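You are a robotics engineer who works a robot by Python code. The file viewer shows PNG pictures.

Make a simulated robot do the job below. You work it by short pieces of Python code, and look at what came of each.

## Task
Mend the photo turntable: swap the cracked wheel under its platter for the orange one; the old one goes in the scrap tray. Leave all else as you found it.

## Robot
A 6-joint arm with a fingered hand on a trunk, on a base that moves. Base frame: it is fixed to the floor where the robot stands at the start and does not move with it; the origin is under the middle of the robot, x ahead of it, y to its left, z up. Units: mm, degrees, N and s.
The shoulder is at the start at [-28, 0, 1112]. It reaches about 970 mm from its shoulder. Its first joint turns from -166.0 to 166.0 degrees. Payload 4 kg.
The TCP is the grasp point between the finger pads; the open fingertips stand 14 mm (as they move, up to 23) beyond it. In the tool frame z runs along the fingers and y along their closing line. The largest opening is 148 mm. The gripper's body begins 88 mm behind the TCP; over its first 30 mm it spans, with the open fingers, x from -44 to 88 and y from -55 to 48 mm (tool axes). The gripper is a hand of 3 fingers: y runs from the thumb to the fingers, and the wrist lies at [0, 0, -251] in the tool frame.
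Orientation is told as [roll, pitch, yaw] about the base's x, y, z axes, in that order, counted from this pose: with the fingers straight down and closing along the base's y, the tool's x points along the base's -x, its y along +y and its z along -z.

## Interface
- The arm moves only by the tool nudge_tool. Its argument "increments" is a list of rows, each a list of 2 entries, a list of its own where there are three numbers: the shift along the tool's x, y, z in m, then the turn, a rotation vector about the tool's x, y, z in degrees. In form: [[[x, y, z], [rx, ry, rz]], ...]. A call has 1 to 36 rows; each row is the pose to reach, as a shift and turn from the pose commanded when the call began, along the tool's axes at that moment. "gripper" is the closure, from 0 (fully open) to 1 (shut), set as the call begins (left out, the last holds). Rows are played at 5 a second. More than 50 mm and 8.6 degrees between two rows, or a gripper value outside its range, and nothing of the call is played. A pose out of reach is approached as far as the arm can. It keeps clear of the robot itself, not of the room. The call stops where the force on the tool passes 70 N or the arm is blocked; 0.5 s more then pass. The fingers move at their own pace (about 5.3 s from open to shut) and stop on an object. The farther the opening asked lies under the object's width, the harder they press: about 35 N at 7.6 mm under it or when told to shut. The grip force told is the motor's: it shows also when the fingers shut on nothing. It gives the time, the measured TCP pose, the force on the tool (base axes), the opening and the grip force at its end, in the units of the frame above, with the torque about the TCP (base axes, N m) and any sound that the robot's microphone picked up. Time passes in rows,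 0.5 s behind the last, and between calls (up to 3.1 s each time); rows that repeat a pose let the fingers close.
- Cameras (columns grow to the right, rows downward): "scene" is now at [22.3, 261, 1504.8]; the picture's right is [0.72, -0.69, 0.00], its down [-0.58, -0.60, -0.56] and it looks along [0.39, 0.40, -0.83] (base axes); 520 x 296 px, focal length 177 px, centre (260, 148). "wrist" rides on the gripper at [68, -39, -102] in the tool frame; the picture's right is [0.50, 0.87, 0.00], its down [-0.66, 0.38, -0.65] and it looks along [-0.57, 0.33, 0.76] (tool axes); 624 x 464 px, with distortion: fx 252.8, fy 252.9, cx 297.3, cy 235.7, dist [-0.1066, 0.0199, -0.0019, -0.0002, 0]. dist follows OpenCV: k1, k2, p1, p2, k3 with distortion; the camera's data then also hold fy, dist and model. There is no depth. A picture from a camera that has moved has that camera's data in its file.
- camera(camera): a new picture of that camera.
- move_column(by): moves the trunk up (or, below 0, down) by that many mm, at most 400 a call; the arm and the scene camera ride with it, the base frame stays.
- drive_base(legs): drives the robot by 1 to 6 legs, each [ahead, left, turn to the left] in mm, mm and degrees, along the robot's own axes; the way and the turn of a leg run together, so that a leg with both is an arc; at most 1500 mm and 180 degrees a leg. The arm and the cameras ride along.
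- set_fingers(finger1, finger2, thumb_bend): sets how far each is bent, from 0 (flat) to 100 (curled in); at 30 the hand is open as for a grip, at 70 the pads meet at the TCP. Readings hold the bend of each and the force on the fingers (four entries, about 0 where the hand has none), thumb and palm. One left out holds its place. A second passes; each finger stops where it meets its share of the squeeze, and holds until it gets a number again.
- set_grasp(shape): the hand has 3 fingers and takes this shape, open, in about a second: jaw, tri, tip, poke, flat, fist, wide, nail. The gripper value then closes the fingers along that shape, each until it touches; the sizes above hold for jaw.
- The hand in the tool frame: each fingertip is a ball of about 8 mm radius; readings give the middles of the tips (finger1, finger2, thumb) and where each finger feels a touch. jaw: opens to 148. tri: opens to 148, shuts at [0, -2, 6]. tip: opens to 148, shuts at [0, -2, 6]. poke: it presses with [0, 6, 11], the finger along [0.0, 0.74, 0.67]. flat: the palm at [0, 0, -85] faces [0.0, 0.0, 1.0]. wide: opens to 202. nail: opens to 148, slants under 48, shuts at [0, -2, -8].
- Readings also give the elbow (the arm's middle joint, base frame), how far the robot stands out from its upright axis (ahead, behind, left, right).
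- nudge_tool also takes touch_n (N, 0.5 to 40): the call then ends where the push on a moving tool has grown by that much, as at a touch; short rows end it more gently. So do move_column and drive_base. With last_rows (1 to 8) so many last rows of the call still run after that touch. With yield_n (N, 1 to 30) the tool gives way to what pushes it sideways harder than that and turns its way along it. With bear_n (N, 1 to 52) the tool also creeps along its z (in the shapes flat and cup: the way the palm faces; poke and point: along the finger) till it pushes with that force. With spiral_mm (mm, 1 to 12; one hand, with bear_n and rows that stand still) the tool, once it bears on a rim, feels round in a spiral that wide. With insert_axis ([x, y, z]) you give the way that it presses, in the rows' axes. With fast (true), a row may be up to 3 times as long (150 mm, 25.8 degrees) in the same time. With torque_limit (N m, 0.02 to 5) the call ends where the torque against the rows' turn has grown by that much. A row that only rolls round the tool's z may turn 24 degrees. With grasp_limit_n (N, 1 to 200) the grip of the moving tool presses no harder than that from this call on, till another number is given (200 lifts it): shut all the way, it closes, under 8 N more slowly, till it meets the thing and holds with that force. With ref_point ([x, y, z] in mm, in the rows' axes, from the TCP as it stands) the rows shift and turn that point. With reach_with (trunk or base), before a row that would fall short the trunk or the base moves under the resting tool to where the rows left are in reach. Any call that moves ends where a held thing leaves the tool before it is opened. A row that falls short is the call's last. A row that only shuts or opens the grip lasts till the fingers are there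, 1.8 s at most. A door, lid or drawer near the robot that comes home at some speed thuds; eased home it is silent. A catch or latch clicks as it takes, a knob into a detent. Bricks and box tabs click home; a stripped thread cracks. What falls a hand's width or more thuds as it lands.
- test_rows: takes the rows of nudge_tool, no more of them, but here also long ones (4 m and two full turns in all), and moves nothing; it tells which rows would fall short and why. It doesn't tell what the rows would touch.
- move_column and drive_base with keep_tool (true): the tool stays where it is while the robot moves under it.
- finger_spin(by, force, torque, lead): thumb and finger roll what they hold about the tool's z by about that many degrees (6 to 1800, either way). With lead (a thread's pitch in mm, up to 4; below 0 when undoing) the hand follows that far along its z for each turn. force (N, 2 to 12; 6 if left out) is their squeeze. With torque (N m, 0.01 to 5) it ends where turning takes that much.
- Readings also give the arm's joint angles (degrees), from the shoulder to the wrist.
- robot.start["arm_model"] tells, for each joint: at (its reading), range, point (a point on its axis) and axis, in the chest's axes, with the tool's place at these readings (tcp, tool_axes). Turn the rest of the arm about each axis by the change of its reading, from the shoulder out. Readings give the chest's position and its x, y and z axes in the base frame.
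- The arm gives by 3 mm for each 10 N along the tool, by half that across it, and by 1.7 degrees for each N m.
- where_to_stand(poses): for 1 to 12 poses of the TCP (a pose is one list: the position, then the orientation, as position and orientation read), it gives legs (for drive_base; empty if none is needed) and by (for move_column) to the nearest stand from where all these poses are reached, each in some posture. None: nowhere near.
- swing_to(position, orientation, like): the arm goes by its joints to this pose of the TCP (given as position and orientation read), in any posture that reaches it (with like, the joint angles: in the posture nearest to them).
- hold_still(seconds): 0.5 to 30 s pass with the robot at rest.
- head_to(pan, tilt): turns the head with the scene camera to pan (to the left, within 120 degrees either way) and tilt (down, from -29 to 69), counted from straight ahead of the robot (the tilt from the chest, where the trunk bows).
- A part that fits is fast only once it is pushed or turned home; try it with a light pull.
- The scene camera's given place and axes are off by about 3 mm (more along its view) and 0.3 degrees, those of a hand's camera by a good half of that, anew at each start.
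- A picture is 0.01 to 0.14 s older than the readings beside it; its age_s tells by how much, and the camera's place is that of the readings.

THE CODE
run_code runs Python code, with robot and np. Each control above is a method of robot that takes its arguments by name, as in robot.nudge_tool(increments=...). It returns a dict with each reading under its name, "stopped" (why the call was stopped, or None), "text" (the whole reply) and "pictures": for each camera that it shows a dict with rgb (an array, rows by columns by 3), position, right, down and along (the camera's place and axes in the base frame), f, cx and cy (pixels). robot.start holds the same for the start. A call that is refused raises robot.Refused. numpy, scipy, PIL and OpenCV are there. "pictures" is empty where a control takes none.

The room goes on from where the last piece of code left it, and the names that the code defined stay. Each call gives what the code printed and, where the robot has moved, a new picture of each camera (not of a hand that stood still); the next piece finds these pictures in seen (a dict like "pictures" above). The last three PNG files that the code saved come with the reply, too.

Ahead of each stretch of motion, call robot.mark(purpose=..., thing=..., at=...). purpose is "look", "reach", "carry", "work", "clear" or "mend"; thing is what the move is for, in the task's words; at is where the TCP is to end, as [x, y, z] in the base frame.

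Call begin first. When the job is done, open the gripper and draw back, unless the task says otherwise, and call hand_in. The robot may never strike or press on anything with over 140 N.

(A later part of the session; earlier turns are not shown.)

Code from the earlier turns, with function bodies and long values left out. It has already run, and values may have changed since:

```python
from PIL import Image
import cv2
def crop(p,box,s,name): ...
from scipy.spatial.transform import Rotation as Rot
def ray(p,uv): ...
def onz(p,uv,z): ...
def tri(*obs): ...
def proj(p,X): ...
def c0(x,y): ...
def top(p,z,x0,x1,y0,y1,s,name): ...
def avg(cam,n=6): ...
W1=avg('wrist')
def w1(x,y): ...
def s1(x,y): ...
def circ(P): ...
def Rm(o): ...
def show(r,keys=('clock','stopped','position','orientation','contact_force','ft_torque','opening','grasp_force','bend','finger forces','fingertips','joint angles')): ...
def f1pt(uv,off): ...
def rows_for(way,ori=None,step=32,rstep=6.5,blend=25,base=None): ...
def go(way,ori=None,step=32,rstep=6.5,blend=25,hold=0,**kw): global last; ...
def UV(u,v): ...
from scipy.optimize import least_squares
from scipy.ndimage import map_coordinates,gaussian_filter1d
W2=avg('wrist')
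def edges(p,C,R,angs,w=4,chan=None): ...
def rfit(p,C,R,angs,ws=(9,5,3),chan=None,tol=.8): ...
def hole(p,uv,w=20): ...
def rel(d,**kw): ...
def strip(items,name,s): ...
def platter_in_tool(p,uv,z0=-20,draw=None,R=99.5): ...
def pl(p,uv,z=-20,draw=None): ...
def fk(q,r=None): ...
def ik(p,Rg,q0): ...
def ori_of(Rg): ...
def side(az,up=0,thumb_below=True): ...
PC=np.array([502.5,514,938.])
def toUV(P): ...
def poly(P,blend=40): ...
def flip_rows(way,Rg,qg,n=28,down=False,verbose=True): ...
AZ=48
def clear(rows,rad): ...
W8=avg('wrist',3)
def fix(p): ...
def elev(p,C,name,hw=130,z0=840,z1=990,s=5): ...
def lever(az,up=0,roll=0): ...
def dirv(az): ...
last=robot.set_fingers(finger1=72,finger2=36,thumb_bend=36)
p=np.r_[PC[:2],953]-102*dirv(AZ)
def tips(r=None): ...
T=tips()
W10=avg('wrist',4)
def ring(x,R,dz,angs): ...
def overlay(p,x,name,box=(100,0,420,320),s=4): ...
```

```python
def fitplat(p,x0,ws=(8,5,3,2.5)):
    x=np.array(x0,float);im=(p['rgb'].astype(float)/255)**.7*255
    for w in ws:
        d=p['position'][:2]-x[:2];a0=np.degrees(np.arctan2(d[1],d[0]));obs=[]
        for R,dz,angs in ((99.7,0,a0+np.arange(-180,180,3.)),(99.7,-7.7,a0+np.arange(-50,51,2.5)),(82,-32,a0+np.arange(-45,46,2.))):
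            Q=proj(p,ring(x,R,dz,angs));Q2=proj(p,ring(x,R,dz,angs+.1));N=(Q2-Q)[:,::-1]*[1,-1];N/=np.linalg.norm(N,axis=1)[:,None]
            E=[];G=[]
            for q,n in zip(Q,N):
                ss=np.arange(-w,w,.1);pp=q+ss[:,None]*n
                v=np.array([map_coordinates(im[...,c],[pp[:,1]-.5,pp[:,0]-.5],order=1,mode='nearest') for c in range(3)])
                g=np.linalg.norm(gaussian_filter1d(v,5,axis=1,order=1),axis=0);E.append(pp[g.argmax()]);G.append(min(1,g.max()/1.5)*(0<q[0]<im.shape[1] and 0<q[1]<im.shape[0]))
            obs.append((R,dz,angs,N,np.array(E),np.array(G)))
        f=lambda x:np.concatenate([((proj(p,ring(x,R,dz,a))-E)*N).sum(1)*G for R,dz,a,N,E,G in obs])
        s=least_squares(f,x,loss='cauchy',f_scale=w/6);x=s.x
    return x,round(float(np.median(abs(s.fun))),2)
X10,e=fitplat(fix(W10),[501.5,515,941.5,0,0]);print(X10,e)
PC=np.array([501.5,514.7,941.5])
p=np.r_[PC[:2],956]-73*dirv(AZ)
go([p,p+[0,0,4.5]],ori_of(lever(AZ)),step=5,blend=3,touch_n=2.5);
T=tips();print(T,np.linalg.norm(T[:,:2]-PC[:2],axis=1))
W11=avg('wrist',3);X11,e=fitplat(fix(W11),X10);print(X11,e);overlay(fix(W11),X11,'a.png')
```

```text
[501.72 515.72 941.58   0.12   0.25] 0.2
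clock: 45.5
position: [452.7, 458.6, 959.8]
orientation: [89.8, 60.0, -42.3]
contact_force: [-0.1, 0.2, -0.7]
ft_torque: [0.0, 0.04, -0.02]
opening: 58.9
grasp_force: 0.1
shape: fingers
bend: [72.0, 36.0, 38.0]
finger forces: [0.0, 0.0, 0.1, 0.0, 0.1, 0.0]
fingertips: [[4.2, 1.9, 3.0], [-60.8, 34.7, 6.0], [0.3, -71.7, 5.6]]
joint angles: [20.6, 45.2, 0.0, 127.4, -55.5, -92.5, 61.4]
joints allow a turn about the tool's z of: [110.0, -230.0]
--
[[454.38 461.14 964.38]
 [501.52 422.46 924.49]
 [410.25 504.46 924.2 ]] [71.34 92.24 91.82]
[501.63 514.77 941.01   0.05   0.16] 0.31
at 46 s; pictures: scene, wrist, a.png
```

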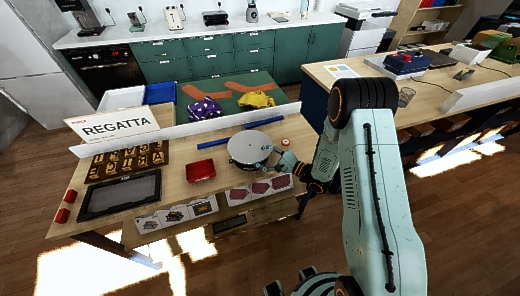

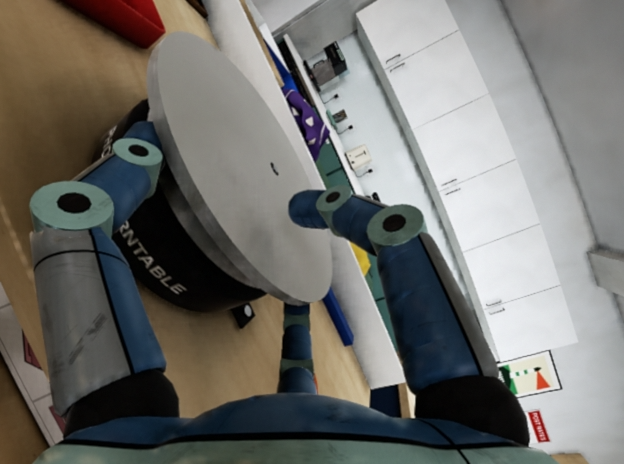

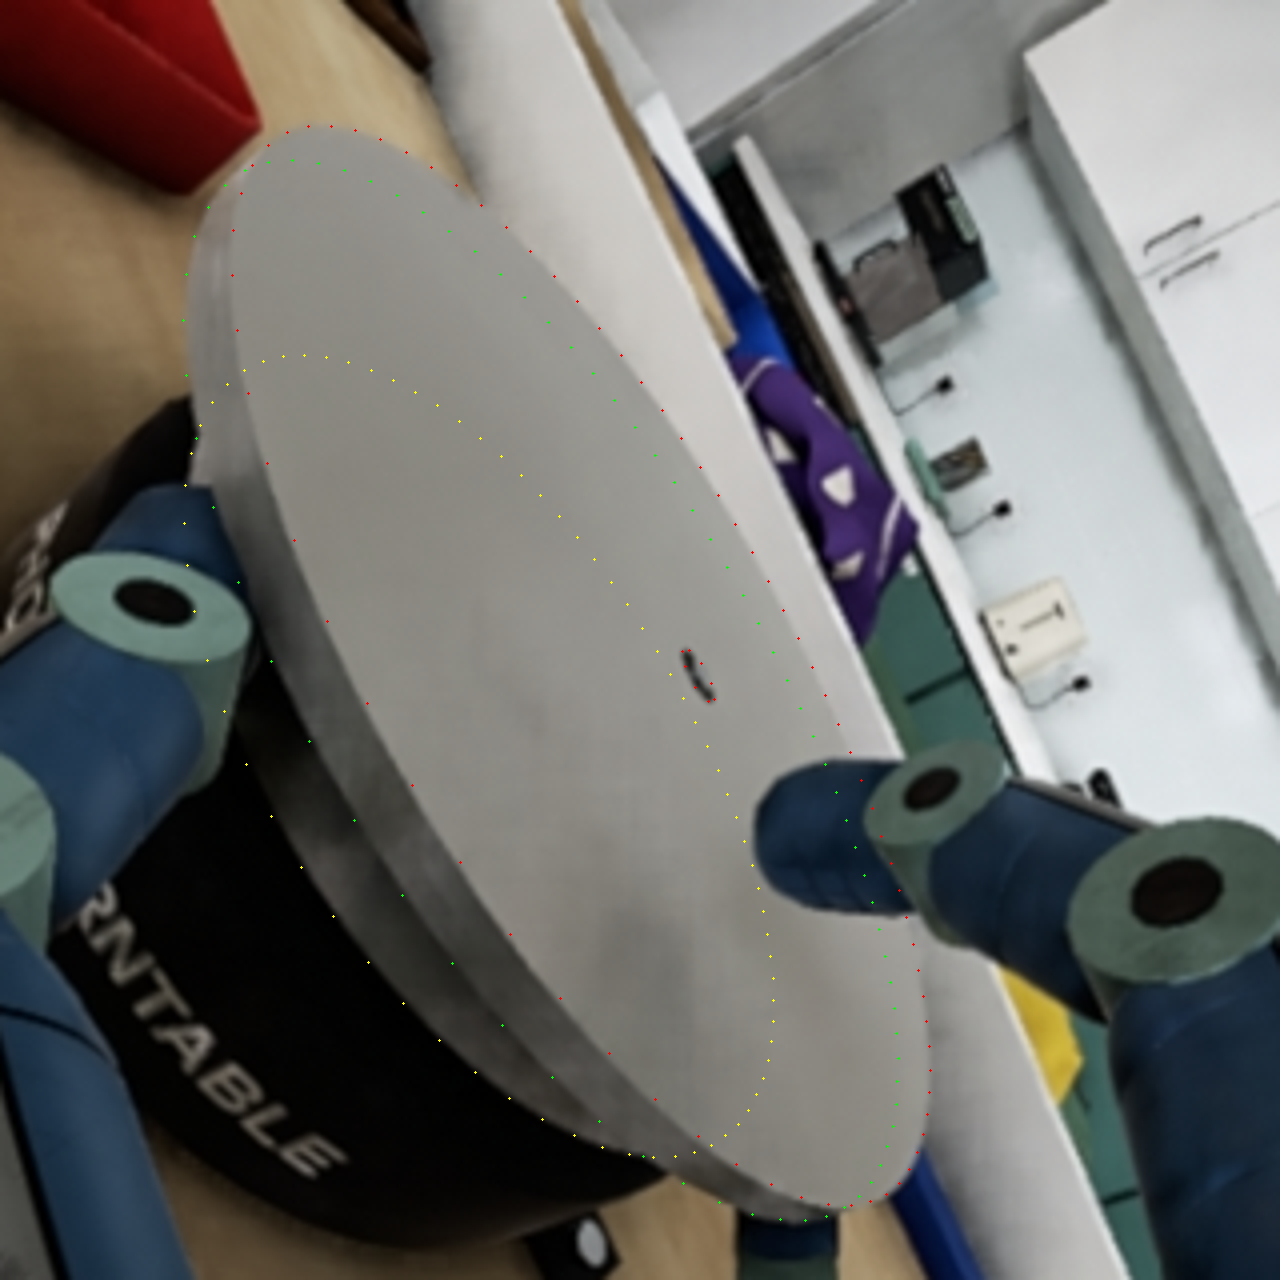

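```python
def st(x0,name=None):
    global Wc
    Wc=avg('wrist',2);x,e=fitplat(fix(Wc),x0);T=tips();d=dirv(ori_az())
    pitch=x[3]*d[1]-x[4]*d[0];roll=x[3]*d[0]+x[4]*d[1]
    Rr=Rot.from_rotvec([x[3],x[4],0],degrees=True).as_matrix();L=(T-x[:3])@Rr
    print('platter',x,e,'far side up %.1f, left up %.1f'%(pitch,roll),'tip r',np.linalg.norm(L[:,:2],axis=1),'tip dz',L[:,2])
    if name: overlay(fix(Wc),x,name)
    return x
def ori_az(): z=Rm(last['orientation'])[:,2];return np.degrees(np.arctan2(z[1],z[0]))
last=robot.set_fingers(finger1=86,finger2=38,thumb_bend=38);show(last)
X=st(X11)
```

```text
clock: 46.8
position: [452.9, 458.5, 959.9]
orientation: [89.7, 60.0, -42.4]
contact_force: [-0.3, 0.6, -0.4]
mean force: [0.03, 0.01, -0.36]
ft_torque: [-0.03, 0.04, -0.01]
opening: 59.6
grasp_force: 2.1
shape: fingers
bend: [87.0, 38.0, 36.0]
finger forces: [2.0, 1.2, 0.0, 0.0, 0.4, 0.1]
fingertips: [[-13.0, -7.2, -22.4], [-59.3, 33.3, 6.0], [0.6, -76.1, 5.8]]
touch: [[-21.5, -7.8, -17.5], [-52.9, 35.9, 5.9], [6.0, -71.8, 0.9]]
joint angles: [20.6, 45.2, 0.0, 127.4, -55.5, -92.4, 61.4]
--
platter [501.09 514.63 941.33   0.32  -1.57] 0.28 far side up 1.3, left up -0.9 tip r [96.31 91.09 94.25] tip dz [  5.9  -15.61 -16.37]
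at 47 s; pictures: scene, wrist
```

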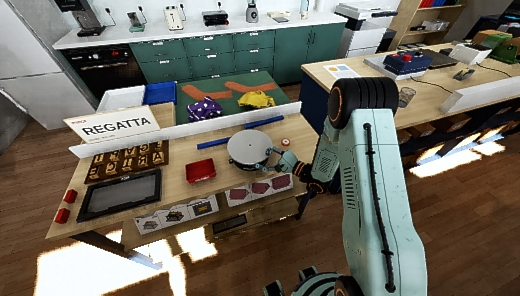

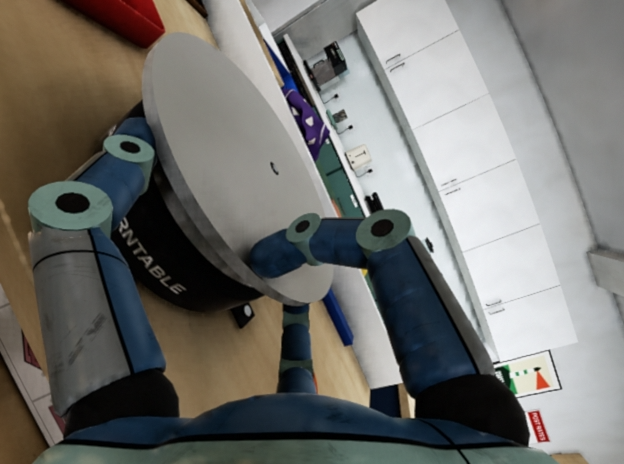

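```python
last=robot.set_fingers(finger1=80,thumb_bend=39);show(last)
rel(3*dirv(AZ)+[0,0,.5],step=2,touch_n=3);
X=st(X)
last=robot.set_fingers(finger1=85);show(last)
X=st(X)
```

```text
clock: 48.1
position: [453.1, 458.4, 959.9]
orientation: [89.7, 59.9, -42.3]
contact_force: [-0.3, 0.2, -0.5]
mean force: [-0.74, 0.33, -0.02]
ft_torque: [-0.02, 0.02, 0.0]
opening: 54.7
grasp_force: 0.6
shape: fingers
bend: [80.0, 38.0, 38.0]
finger forces: [0.1, 0.4, 0.0, 0.0, 0.1, 0.0]
fingertips: [[-5.7, -4.3, -8.8], [-59.3, 33.3, 6.0], [0.3, -70.7, 5.8]]
touch: [-, [-52.9, 37.0, 6.1], -]
joint angles: [20.6, 45.2, 0.0, 127.3, -55.6, -92.4, 61.4]
--
clock: 49.4
position: [455.0, 461.9, 962.0]
orientation: [89.8, 59.9, -42.4]
contact_force: [-0.6, -0.5, 0.0]
ft_torque: [-0.03, 0.0, -0.02]
opening: 57.1
grasp_force: 0.2
shape: fingers
bend: [80.0, 38.0, 38.0]
finger forces: [0.1, 0.3, 0.0, 0.0, 0.1, 0.0]
fingertips: [[-5.7, -4.3, -8.8], [-59.8, 32.4, 4.7], [0.2, -74.6, 6.5]]
touch: [-, [-57.2, 28.6, 9.5], -]
joint angles: [20.3, 45.1, 0.0, 127.1, -55.2, -92.2, 61.6]
joints allow a turn about the tool's z of: [110.0, -230.0]
--
platter [502.02 515.33 942.05  -0.08   0.18] 0.27 far side up -0.2, left up 0.1 tip r [80.02 88.97 90.66] tip dz [ 12.63 -15.67 -17.59]
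clock: 50.5
position: [455.3, 461.9, 961.6]
orientation: [89.5, 60.0, -42.7]
contact_force: [-0.5, -0.7, 0.7]
mean force: [0.26, -0.29, 0.13]
ft_torque: [-0.12, 0.01, -0.09]
opening: 54.5
grasp_force: 5.4
shape: fingers
bend: [86.0, 38.0, 37.0]
finger forces: [5.2, 2.9, 0.0, 0.1, 2.9, 0.0]
fingertips: [[-13.5, -7.2, -19.5], [-58.0, 32.1, 5.2], [-0.2, -70.7, 5.8]]
touch: [[-18.8, -11.1, -14.1], [-53.7, 32.6, 7.1], [5.0, -65.7, -2.7]]
joint angles: [20.2, 45.1, 0.0, 127.1, -55.0, -92.1, 61.6]
--
platter [501.36 514.06 941.28   0.67  -0.36] 0.31 far side up 0.7, left up 0.2 tip r [89.08 86.78 87.88] tip dz [  6.26 -12.87 -14.6 ]
at 51 s; pictures: scene, wrist
```

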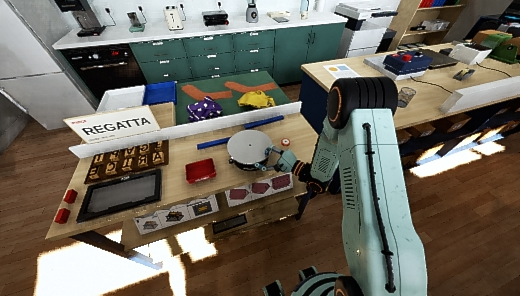

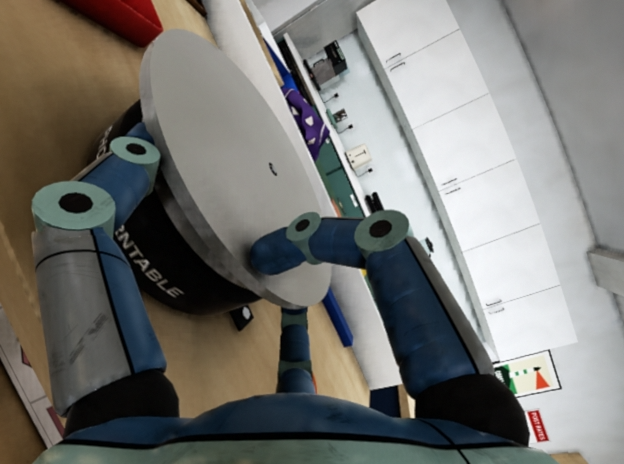

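```python
robot.mark(purpose='carry',thing='platter',at=[450,170,914])
rel([0,0,7],step=2,hold=2,touch_n=10);
X=st(X+[0,0,4,0,0])
```

```text
clock: 52.3
position: [455.3, 460.5, 966.1]
orientation: [89.6, 59.9, -42.3]
contact_force: [-0.3, -2.8, -7.3]
mean force: [-0.24, -2.29, -5.54]
ft_torque: [-0.07, 0.13, -0.1]
opening: 56.1
grasp_force: 8.0
shape: fingers
bend: [86.0, 38.0, 37.0]
finger forces: [3.8, 6.6, 0.0, 0.1, 4.8, 0.0]
fingertips: [[-14.4, -5.6, -19.3], [-58.5, 32.3, 4.6], [-0.2, -70.7, 5.8]]
touch: [[-19.7, -9.1, -15.1], [-54.4, 34.5, 5.4], [4.7, -68.1, 2.5]]
joint angles: [20.4, 44.2, 0.0, 127.5, -55.5, -91.8, 62.0]
joints allow a turn about the tool's z of: [110.0, -230.0]
--
platter [502.66 515.38 942.02  -1.86   1.85] 0.28 far side up -2.6, left up 0.1 tip r [92.22 89.47 89.05] tip dz [  4.68 -13.31 -14.75]
at 52 s; pictures: scene, wrist
```

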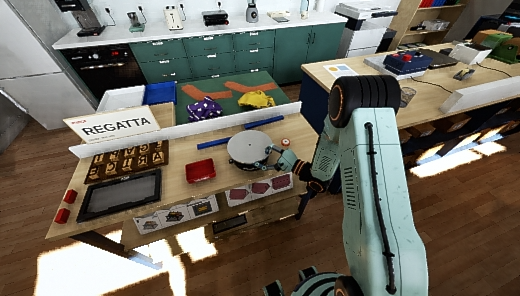

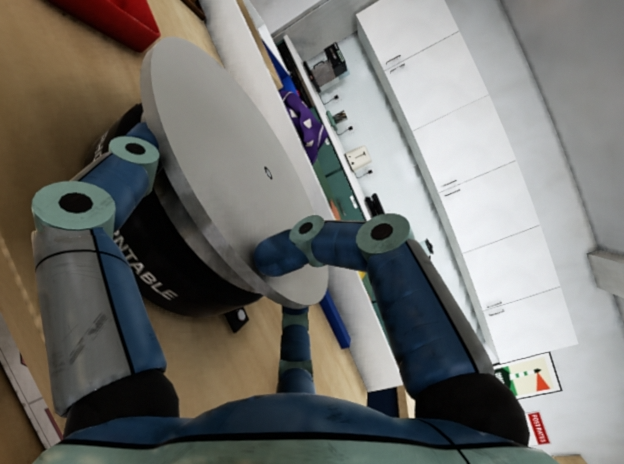

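```python
def turned(up=0,roll=0,yaw=0):
    d=dirv(ori_az());ax=np.array([d[1],-d[0],0])
    return ori_of(Rot.from_rotvec(ax*up+d*roll+np.array([0,0,yaw]),degrees=True).as_matrix()@Rm(last['orientation']))
def ft():
    d=dirv(ori_az());l=np.array([-d[1],d[0],0]);F=np.array(last.get('mean force',last['contact_force']));M=np.array(last['ft_torque']);z=Rm(last['orientation'])[:,2]
    print('F fwd,left,up',np.array([F@d,F@l,F[2]]),'M',np.array([M@d,M@l,M[2]]),'hand pitch %.1f az %.1f'%(np.degrees(np.arcsin(z[2])),ori_az()))
rel([0,-.5,-.5],ori=turned(5),rstep=1.5,hold=3,touch_n=10);ft()
X=st(X+[0,0,2,1,-1])
```

```text
clock: 54.6
position: [453.6, 459.1, 966.2]
orientation: [98.6, 59.7, -34.5]
contact_force: [-1.2, -5.3, -10.4]
mean force: [-2.0, -4.29, -10.0]
ft_torque: [-0.26, 0.28, -0.08]
opening: 53.7
grasp_force: 10.9
shape: fingers
bend: [84.0, 38.0, 40.0]
finger forces: [5.3, 9.6, 0.0, 0.1, 7.4, 0.1]
fingertips: [[-12.8, -4.8, -17.2], [-57.8, 33.8, 6.1], [1.0, -68.3, 6.2]]
touch: [[-16.9, -6.4, -15.8], [-53.8, 33.6, 7.4], [4.1, -64.9, 6.0]]
joint angles: [20.4, 47.7, 0.0, 125.9, -55.4, -97.5, 60.5]
joints allow a turn about the tool's z of: [110.0, -230.0]
--
F fwd,left,up [ -4.53  -1.38 -10.  ] M [ 0.03  0.38 -0.08] hand pitch 4.3 az 48.1
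platter [502.57 516.49 942.08  -2.     1.74] 0.25 far side up -2.7, left up -0.0 tip r [91.98 89.54 87.86] tip dz [  5.12 -11.59 -11.66]
at 55 s; pictures: scene, wrist
```

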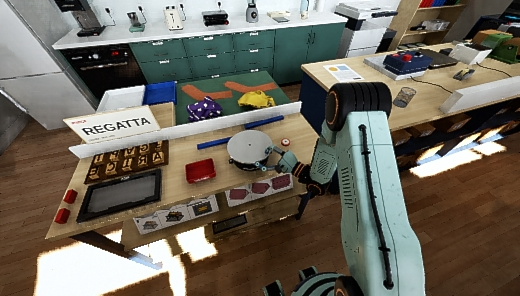

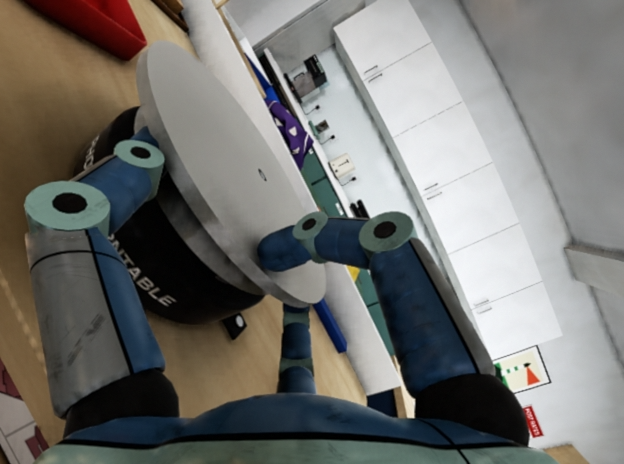

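```python
rel(-1*dirv(AZ)+[0,0,-6],ori=turned(3),rstep=1.5,hold=3);ft()
X=st(X+[0,0,0,1,-1])
```

```text
clock: 56.4
position: [454.1, 459.3, 962.5]
orientation: [104.7, 59.1, -29.3]
contact_force: [-3.7, -4.6, -3.6]
mean force: [-3.63, -4.66, -2.58]
ft_torque: [-0.3, 0.29, -0.05]
opening: 51.4
grasp_force: 12.0
shape: fingers
bend: [85.0, 38.0, 38.0]
finger forces: [8.8, 8.7, 0.0, 0.1, 6.6, 0.0]
fingertips: [[-11.5, -8.5, -16.6], [-58.5, 32.6, 5.4], [0.3, -69.3, 5.4]]
touch: [[-16.4, -12.0, -13.9], [-56.4, 32.8, 6.4], [4.5, -66.9, 8.0]]
joint angles: [20.2, 50.5, 0.0, 124.3, -55.5, -101.2, 59.4]
joints allow a turn about the tool's z of: [110.0, -230.0]
--
F fwd,left,up [-5.89 -0.42 -2.58] M [ 0.01  0.42 -0.05] hand pitch 7.5 az 48.0
platter [501.8  515.14 941.64   0.29   0.38] 0.24 far side up -0.0, left up 0.5 tip r [88.03 87.1  86.13] tip dz [  4.55 -11.98 -13.13]
at 56 s; pictures: scene, wrist
```

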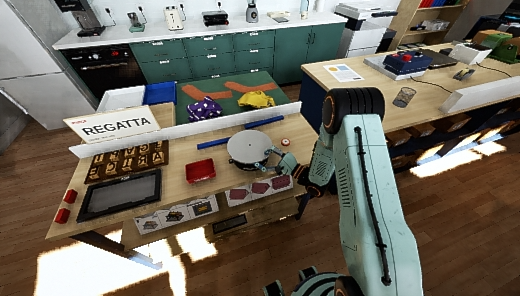

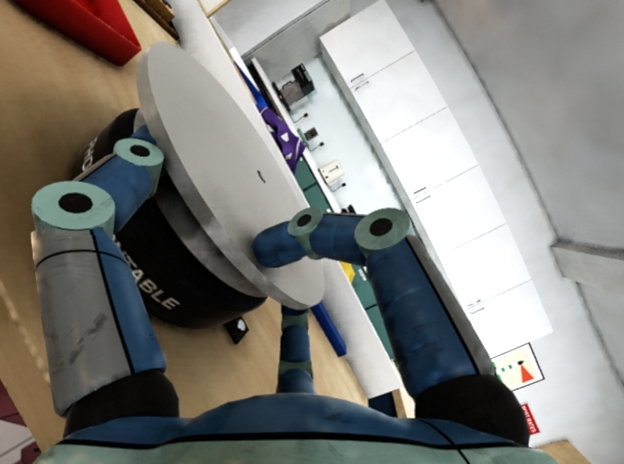

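```python
rel(-2.2*dirv(AZ)+[0,0,2],ori=turned(2.5),rstep=1.5,hold=3);ft()
X=st(X+[0,0,2,0,0])
```

```text
clock: 58.0
position: [450.9, 457.4, 963.2]
orientation: [109.2, 58.6, -25.6]
contact_force: [-3.3, -3.1, -3.0]
mean force: [-2.4, -1.76, -3.34]
ft_torque: [-0.25, 0.28, 0.06]
opening: 51.0
grasp_force: 12.7
shape: fingers
bend: [83.0, 38.0, 41.0]
finger forces: [8.9, 8.0, 0.0, 0.1, 7.5, 0.0]
fingertips: [[-9.5, -4.9, -16.3], [-58.1, 35.5, 6.5], [0.0, -66.9, 5.8]]
touch: [[-13.1, -7.5, -15.4], [-54.0, 35.8, 8.1], [3.7, -64.5, 7.8]]
joint angles: [20.0, 52.0, 0.0, 123.7, -55.4, -104.2, 58.7]
joints allow a turn about the tool's z of: [110.0, -230.0]
--
F fwd,left,up [-2.92  0.6  -3.34] M [0.04 0.37 0.06] hand pitch 9.9 az 47.8
platter [502.88 515.8  944.95  -0.32  -0.27] 0.39 far side up -0.1, left up -0.4 tip r [92.42 89.55 88.01] tip dz [  4.84 -13.26 -13.33]
at 58 s; pictures: scene, wrist
```

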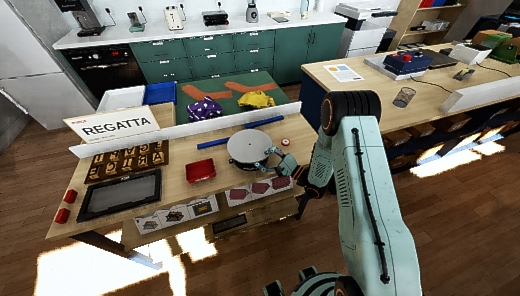

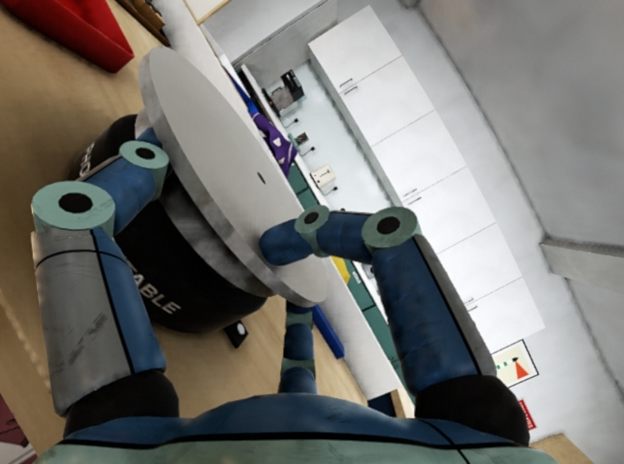

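```python
rel([-1*dirv(AZ)+[0,0,3],-1*dirv(AZ)+[0,0,16]],step=4,blend=2,hold=2,touch_n=5);ft()
X=st(X+[0,0,last['position'][2]-963.2,0,0],'a.png')
```

```text
clock: 60.0
position: [450.2, 458.4, 978.5]
orientation: [109.4, 58.6, -25.2]
contact_force: [-0.1, -0.6, -3.0]
mean force: [-0.91, -1.02, -3.21]
ft_torque: [-0.2, 0.21, 0.02]
opening: 50.2
grasp_force: 11.5
shape: fingers
bend: [83.0, 38.0, 41.0]
finger forces: [8.8, 7.3, 0.0, 0.1, 6.8, 0.0]
fingertips: [[-9.5, -4.8, -15.2], [-57.3, 36.3, 5.9], [0.0, -66.9, 5.8]]
touch: [[-14.1, -8.2, -14.9], [-52.3, 35.3, 8.6], [4.4, -63.8, 8.6]]
joint angles: [20.2, 49.6, 0.0, 125.1, -55.5, -103.7, 59.6]
joints allow a turn about the tool's z of: [110.0, -230.0]
--
F fwd,left,up [-1.37 -0.   -3.21] M [0.02 0.29 0.02] hand pitch 10.0 az 48.1
platter [501.34 515.84 962.06  -0.12  -0.74] 0.32 far side up 0.4, left up -0.6 tip r [90.02 89.16 87.38] tip dz [  3.97 -13.81 -14.34]
at 60 s; pictures: scene, wrist, a.png
```

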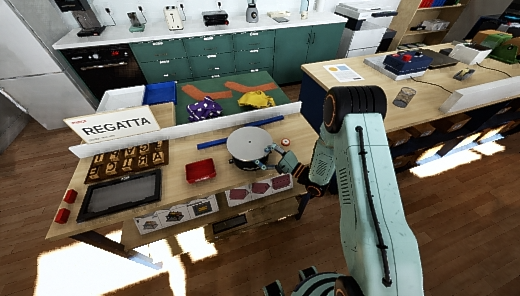

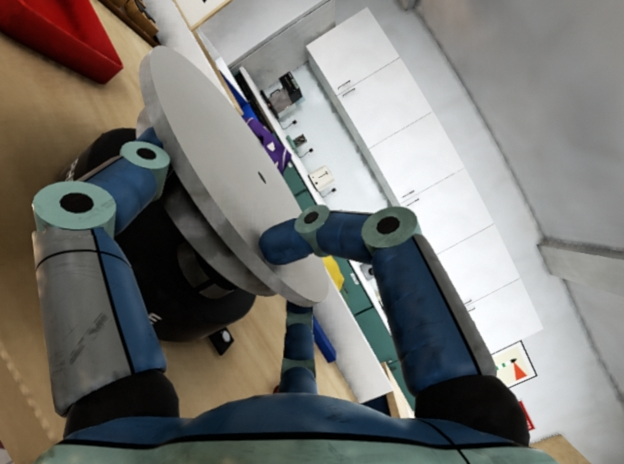

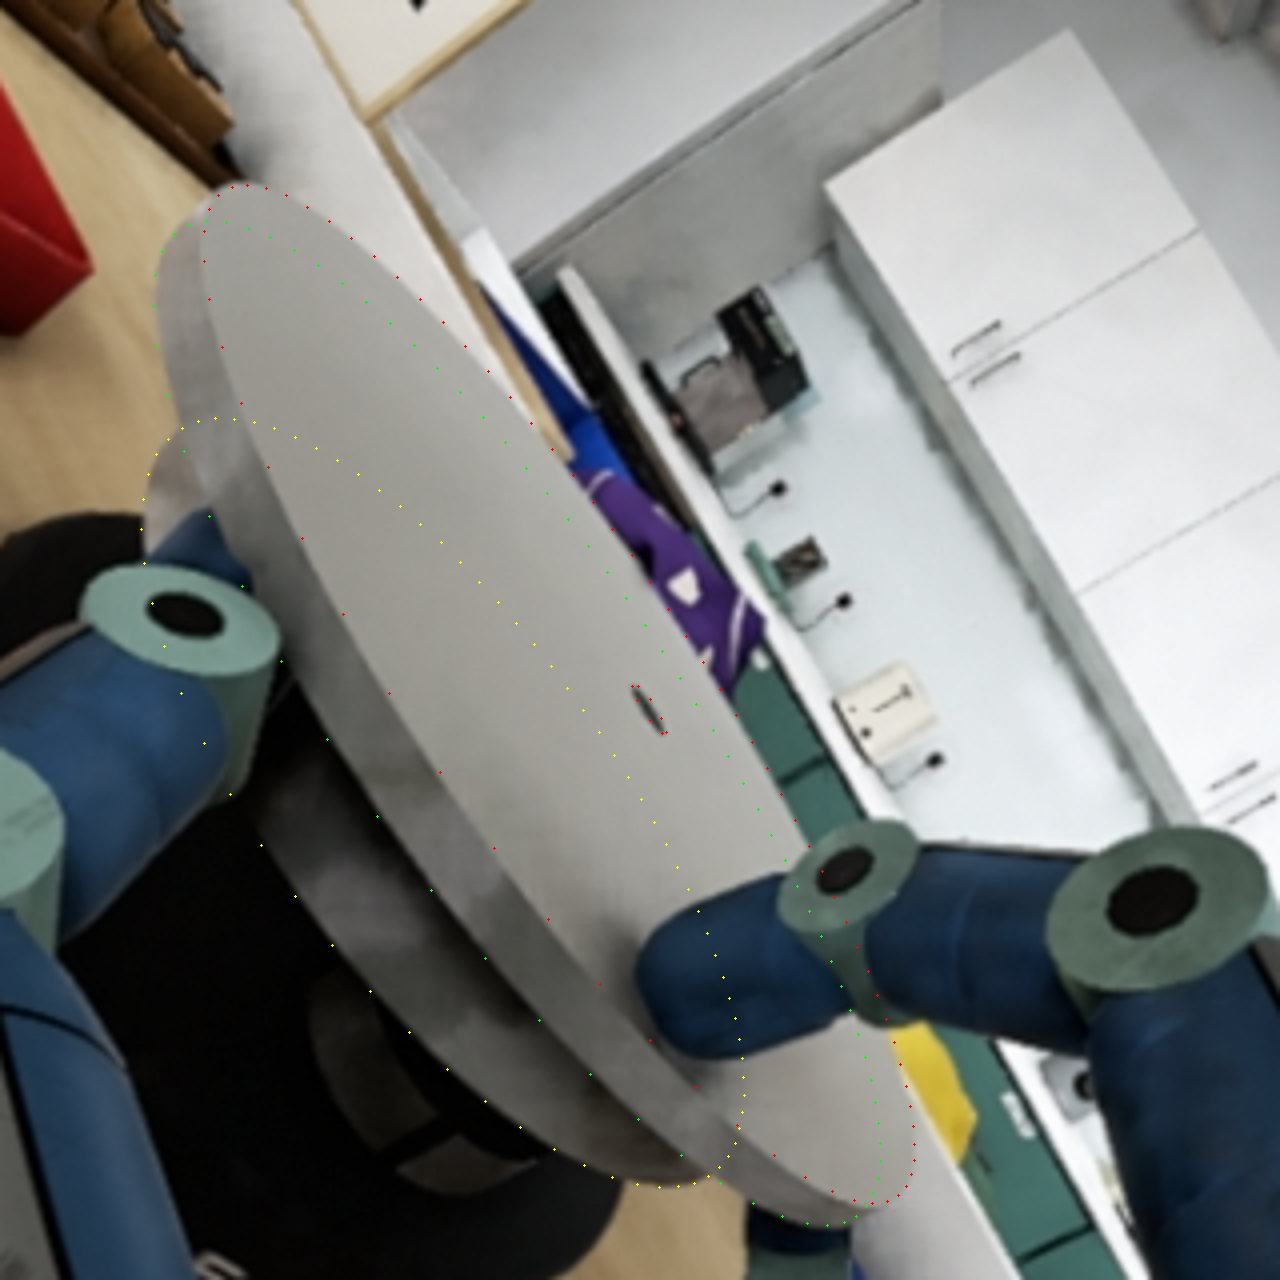

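```python
z=last['position'][2]
rel(-.5*dirv(AZ)+[0,0,38],step=5,hold=2,touch_n=5);ft()
X=st(X+[0,0,last['position'][2]-z,0,0],'a.png')
Xfree=X.copy();Lfree=dict(last)
F1,F8,F2=fix(W1),fix(W8),fix(W2)
print('wheel',tri((F1,w1(148,187)),(F2,(44/6,219/6)),(F8,(25.5,52))))
print('corner',onz(F1,(68.5,7),861),'edge',onz(fix(W10),(20,70),861),onz(fix(W10),(57,170),861), 'right edge',onz(F1,(68,150),861))
```

```text
clock: 62.6
position: [451.3, 457.8, 1017.6]
orientation: [110.1, 58.3, -24.6]
contact_force: [-0.9, 1.0, -3.6]
mean force: [-0.49, 0.18, -2.96]
ft_torque: [-0.14, 0.14, -0.01]
opening: 50.4
grasp_force: 11.3
shape: fingers
bend: [84.0, 38.0, 42.0]
finger forces: [8.8, 7.2, 0.1, 0.0, 6.5, 0.0]
fingertips: [[-9.0, -6.9, -16.2], [-57.3, 36.3, 5.9], [0.3, -65.8, 7.2]]
touch: [[-17.0, -7.0, -13.0], [-52.5, 36.4, 8.3], [4.3, -62.8, 8.3]]
joint angles: [20.5, 43.4, 0.0, 127.8, -55.1, -102.2, 62.4]
joints allow a turn about the tool's z of: [110.0, -230.0]
--
F fwd,left,up [-0.19  0.48 -2.96] M [ 0.01  0.2  -0.01] hand pitch 10.4 az 48.1
platter [ 501.62  514.   1005.73    2.31   -3.16] 0.43 far side up 3.8, left up -0.8 tip r [89.29 88.5  85.52] tip dz [  3.88 -14.44 -14.02]
wheel (array([571.34, 331.69, 875.94]), [0.2, 0.1, 0.1])
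corner [465.75 113.5  861.  ] edge [364.33 556.3  861.  ] [376.28 500.19 861.  ] right edge [660.66 155.52 861.  ]
at 63 s; pictures: scene, wrist, a.png
```

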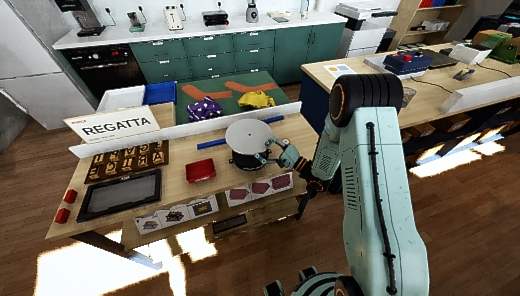

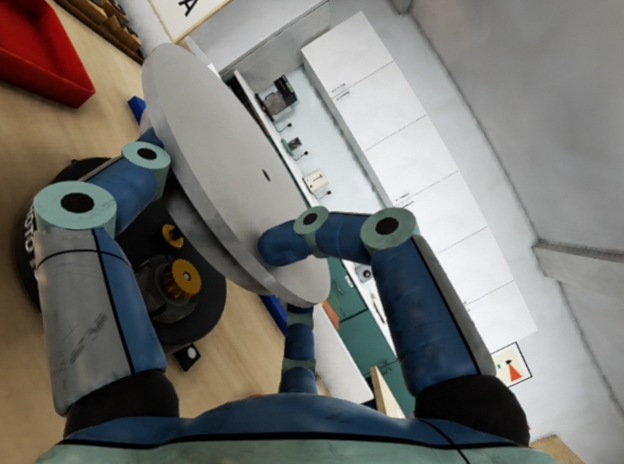

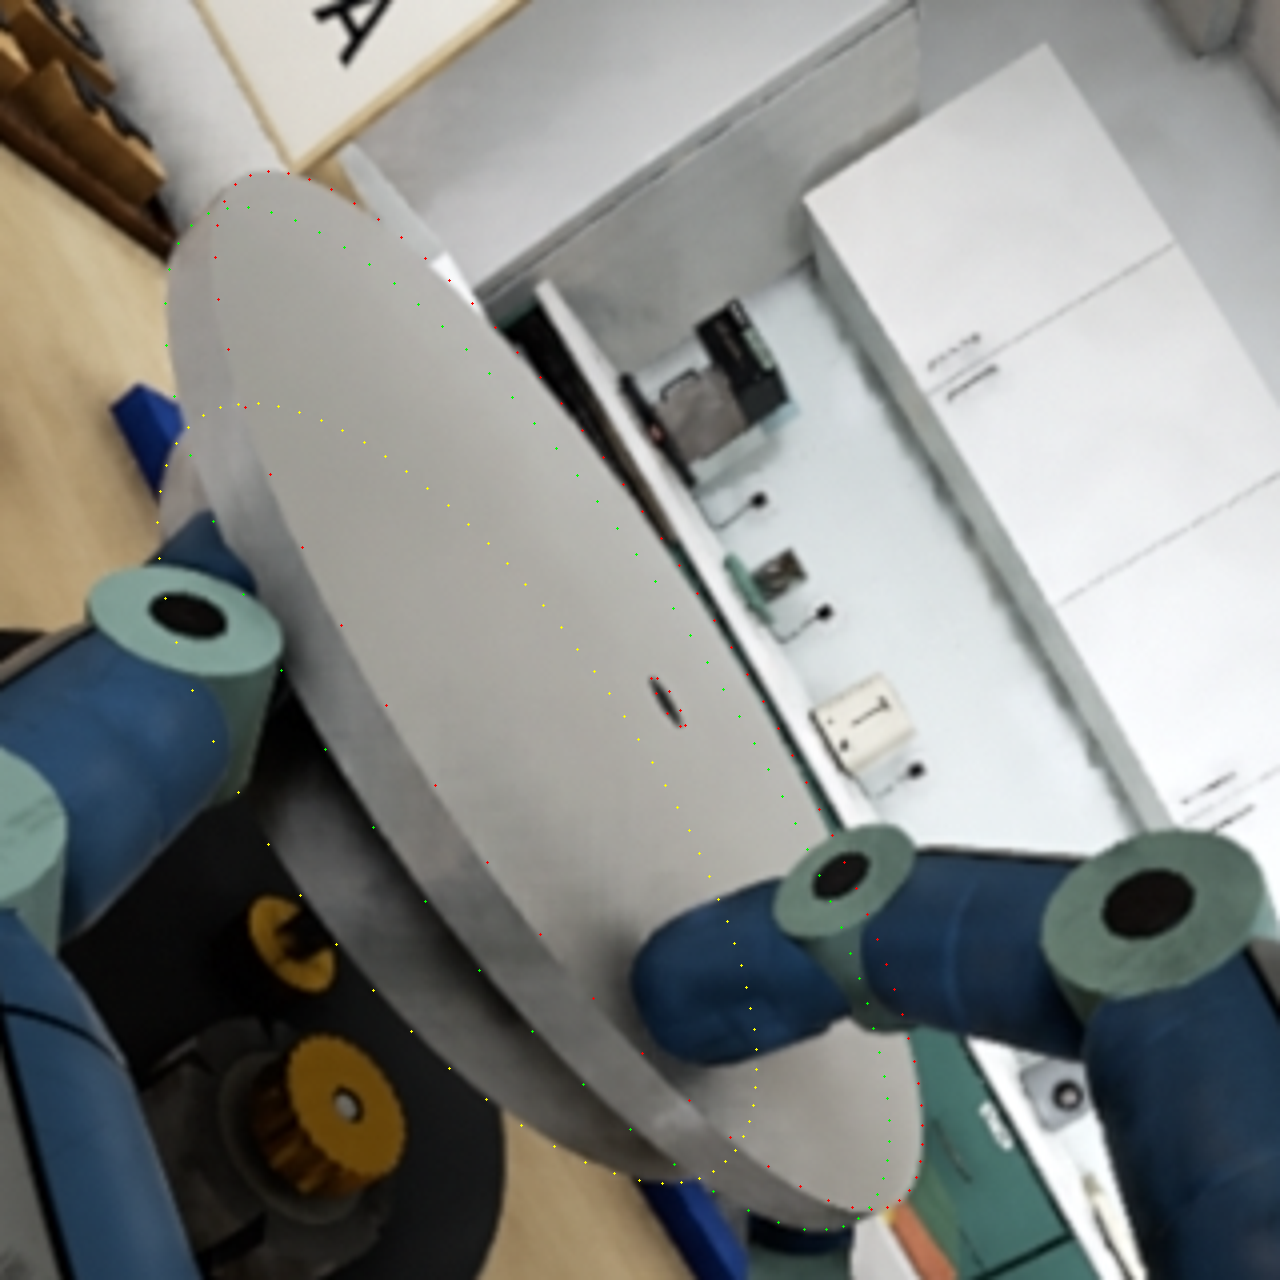

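```python
Wnut0=Wc
off=X[:2]-np.array(last['position'][:2]);print(off)
PS=np.array([516.5,189.]);p=np.r_[PS-off,922]
o=turned(-3.6,0.8)
for up in (0,10): print(ik(p-[0,0,18],lever(48,up),np.array(last['joint angles']))[0])
way=[[last['position'][0]+8,270,1018],[p[0],p[1],985],p]
t=robot.test_rows(increments=rows_for(way,o,step=20,blend=50))['text'];print(t)
robot.mark(purpose='carry',thing='platter',at=[p[0],p[1],910])
if t.startswith('every'):
    go(way,o,step=20,blend=50,hold=1);ft()
    X=st(np.r_[np.array(last['position'])+np.r_[off,-16.7],0,0],'a.png')
```

```text
[50.32 56.2 ]
[ 56.47  64.68   0.    88.68 -88.78 -96.96  82.02]
[  55.53   70.68    0.     84.2   -84.49 -105.94   81.2 ]
every row is in reach
fingertips at the last pose, as now bent (base frame): [[457.0, 122.0, 908.0], [517.0, 101.0, 891.0], [431.0, 180.0, 891.0]]
clock: 67.5
position: [467.3, 133.6, 921.5]
orientation: [103.9, 60.3, -29.9]
contact_force: [-0.1, 0.3, -3.2]
ft_torque: [-0.13, 0.11, 0.03]
opening: 50.4
grasp_force: 11.3
shape: fingers
bend: [84.0, 38.0, 42.0]
finger forces: [8.8, 7.3, 0.0, 0.0, 6.2, 0.0]
fingertips: [[-9.0, -6.9, -16.2], [-57.3, 36.3, 5.9], [0.3, -65.8, 7.2]]
touch: [[-16.1, -8.0, -13.2], [-53.4, 36.9, 6.7], [4.3, -62.3, 6.9]]
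joint angles: [56.0, 66.4, 0.0, 87.4, -85.7, -103.1, 82.9]
joints allow a turn about the tool's z of: [90.0, -250.0]
--
F fwd,left,up [ 0.16  0.28 -3.2 ] M [-0.01  0.17  0.03] hand pitch 6.8 az 48.0
platter [516.39 190.04 906.52   1.16  -0.43] 0.33 far side up 1.2, left up 0.5 tip r [89.48 89.39 85.35] tip dz [  3.71 -14.84 -14.71]
at 68 s; pictures: scene, wrist, a.png
```

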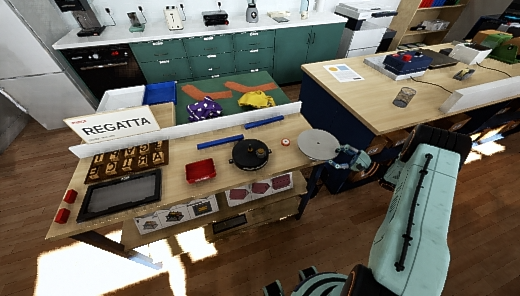

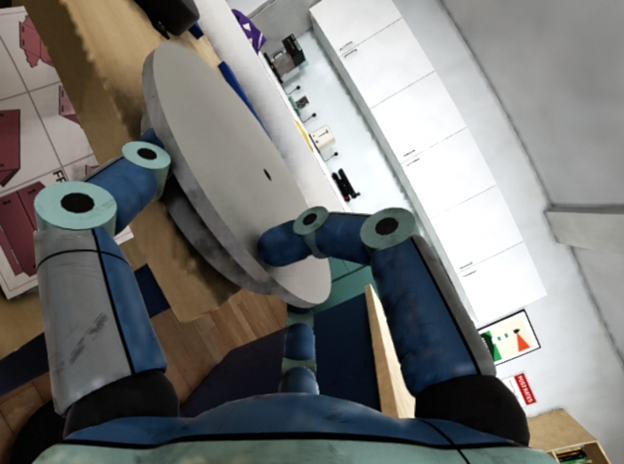

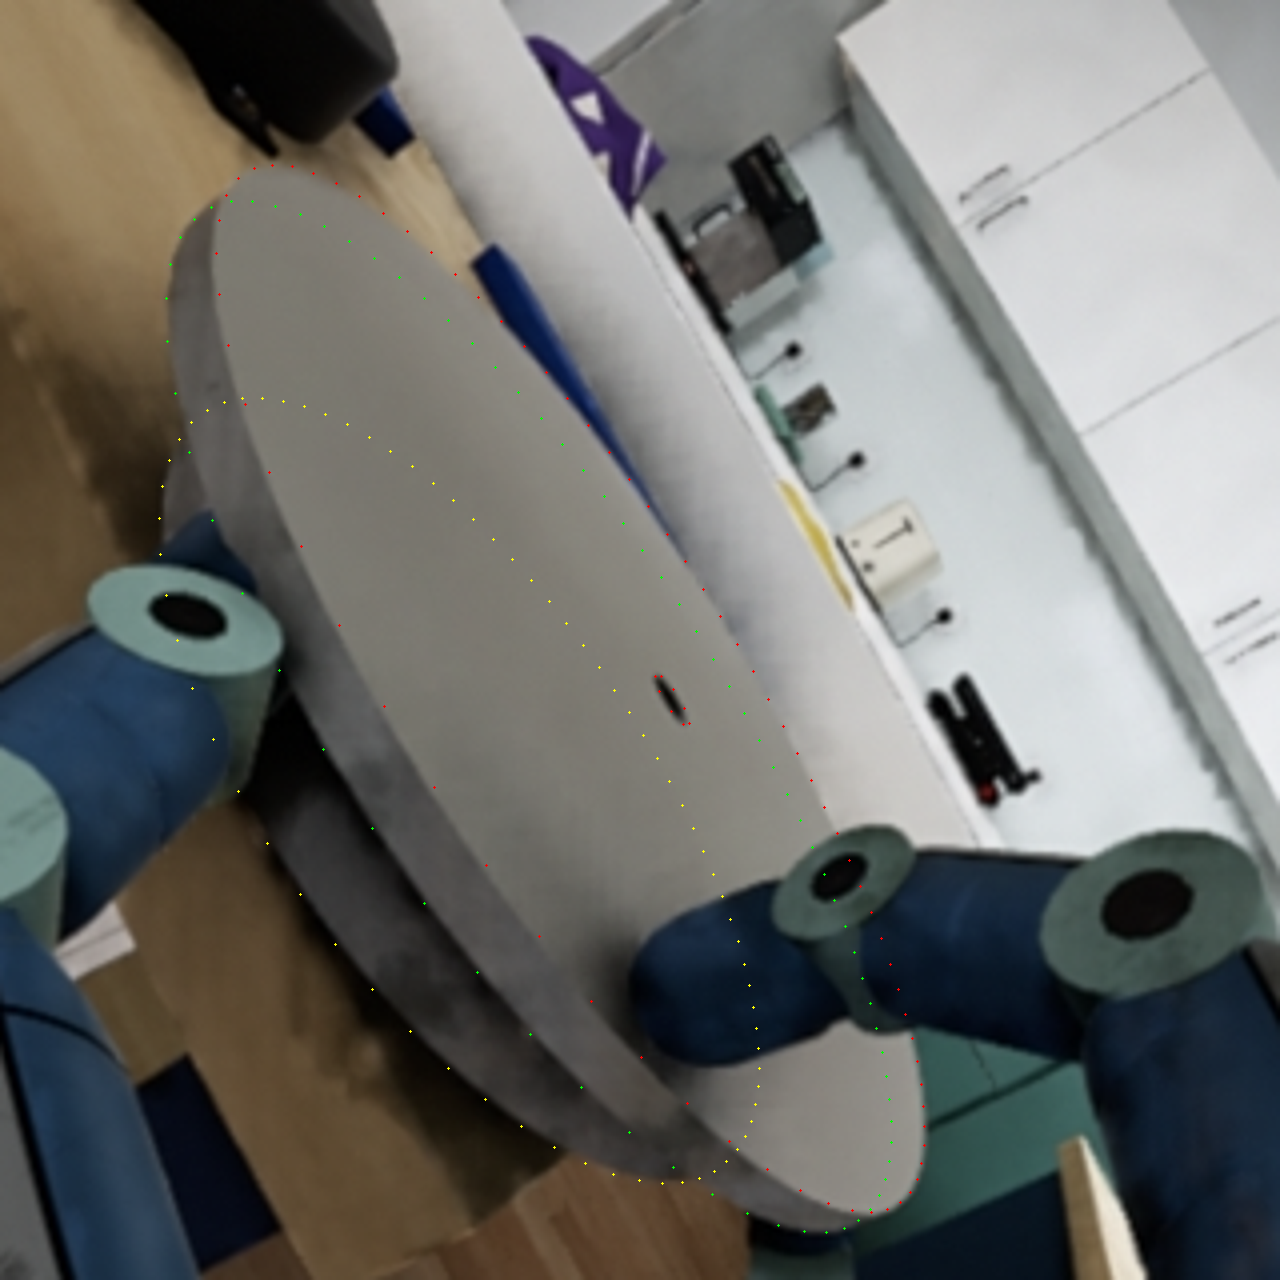

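```python
Sopen=avg('scene',6)
z=last['position'][2]
rel([0,0,-18],ori=turned(-1.5,-.5),step=3,touch_n=3);ft()
X=st(X+[0,0,last['position'][2]-z,0,0])
```

```text
clock: 69.5
position: [465.9, 131.2, 911.2]
orientation: [101.5, 59.4, -32.0]
contact_force: [-0.1, -1.4, 5.3]
ft_torque: [-0.28, -0.08, -0.05]
opening: 50.6
grasp_force: 5.8
shape: fingers
bend: [84.0, 38.0, 41.0]
finger forces: [7.9, 0.8, 0.0, 0.0, 3.6, 0.1]
fingertips: [[-10.7, -6.6, -16.2], [-61.1, 30.1, 4.7], [0.1, -69.0, 4.9]]
touch: [[-15.2, -10.3, -14.3], [-59.0, 25.5, 10.2], [5.1, -65.8, 5.2]]
joint angles: [56.0, 67.3, 0.0, 86.5, -86.2, -102.1, 81.8]
joints allow a turn about the tool's z of: [90.0, -250.0]
stopped in row 7: the force on the tool changed by as much as was asked; the commanded pose now lies on the row's line, as far along as the tool got
--
F fwd,left,up [-1.11 -0.86  5.3 ] M [-0.25  0.15 -0.05] hand pitch 5.8 az 48.1
platter [514.15 190.37 892.85   0.48  -0.54] 0.52 far side up 0.7, left up -0.1 tip r [91.11 90.87 88.23] tip dz [  5.34 -17.99 -14.55]
at 69 s; pictures: scene, wrist
```

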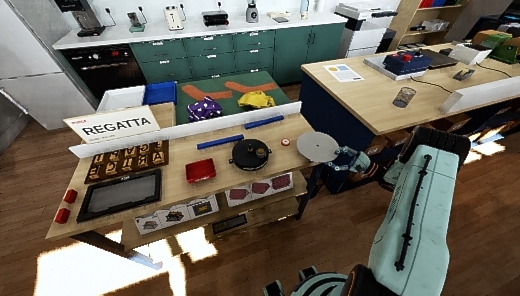

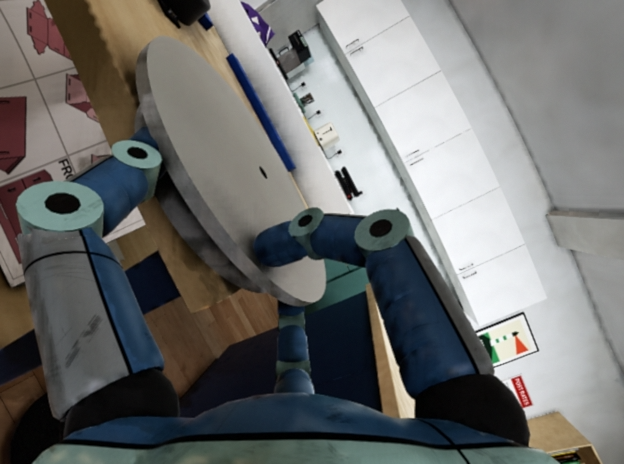

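```python
robot.mark(purpose='clear',thing='platter',at=[433,94,908])
last=robot.set_fingers(finger1=70);show(last)
X=st(X)
rel([-3*dirv(AZ)+[0,0,-4],-50*dirv(AZ)+[0,0,-4]],step=15,blend=3);
X=st(X);Xtable=X.copy()
crop(Sopen,(220,125,300,185),14,'a.png');crop(Wnut0,(130,215,240,330),9,'b.png')
print(tri((fix(Wnut0),(186.5,276)),(Sopen,(260.5,152))))
```

```text
clock: 70.8
position: [466.0, 132.3, 909.9]
orientation: [101.2, 59.7, -32.3]
contact_force: [0.5, -1.0, -1.3]
mean force: [-0.05, -0.34, 0.55]
ft_torque: [-0.04, -0.04, -0.02]
opening: 53.8
grasp_force: 0.3
shape: fingers
bend: [70.0, 36.0, 45.0]
finger forces: [0.0, 0.7, 0.1, 0.1, 1.2, 0.0]
fingertips: [[6.5, 2.1, 6.1], [-66.7, 26.6, 4.1], [-0.2, -65.3, 7.8]]
touch: [-, [-64.7, 22.3, 10.4], [5.7, -62.6, 6.8]]
joint angles: [56.0, 67.5, 0.0, 86.4, -86.3, -102.0, 82.0]
--
platter [517.91 190.28 892.81   0.16   0.14] 0.38 far side up 0.0, left up 0.2 tip r [72.4  89.52 87.4 ] tip dz [ 24.37 -26.69 -14.8 ]
clock: 71.5
position: [460.2, 125.5, 904.5]
orientation: [101.4, 59.9, -32.1]
contact_force: [0.0, -0.1, 0.5]
ft_torque: [-0.01, -0.02, -0.01]
opening: 55.3
grasp_force: 0.1
shape: fingers
bend: [70.0, 38.0, 41.0]
finger forces: [0.1, 0.0, 0.1, 0.1, 0.0, 0.0]
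fingertips: [[6.5, 2.1, 6.1], [-56.7, 36.0, 5.5], [-0.7, -67.0, 6.2]]
joint angles: [56.9, 68.2, 0.0, 85.8, -87.1, -102.5, 82.1]
joints allow a turn about the tool's z of: [90.0, -250.0]
stopped in row 2: the held thing left the tool; the commanded pose is now the measured one
--
platter [506.77 182.83 894.39  -0.36   1.16] 0.29 far side up -1.0, left up 0.6 tip r [68.7  90.57 83.54] tip dz [ 16.15 -21.2  -24.57]
(array([475.34, 473.95, 923.75]), [5.1, 5.1])
at 72 s; pictures: scene, wrist, a.png, b.png
```

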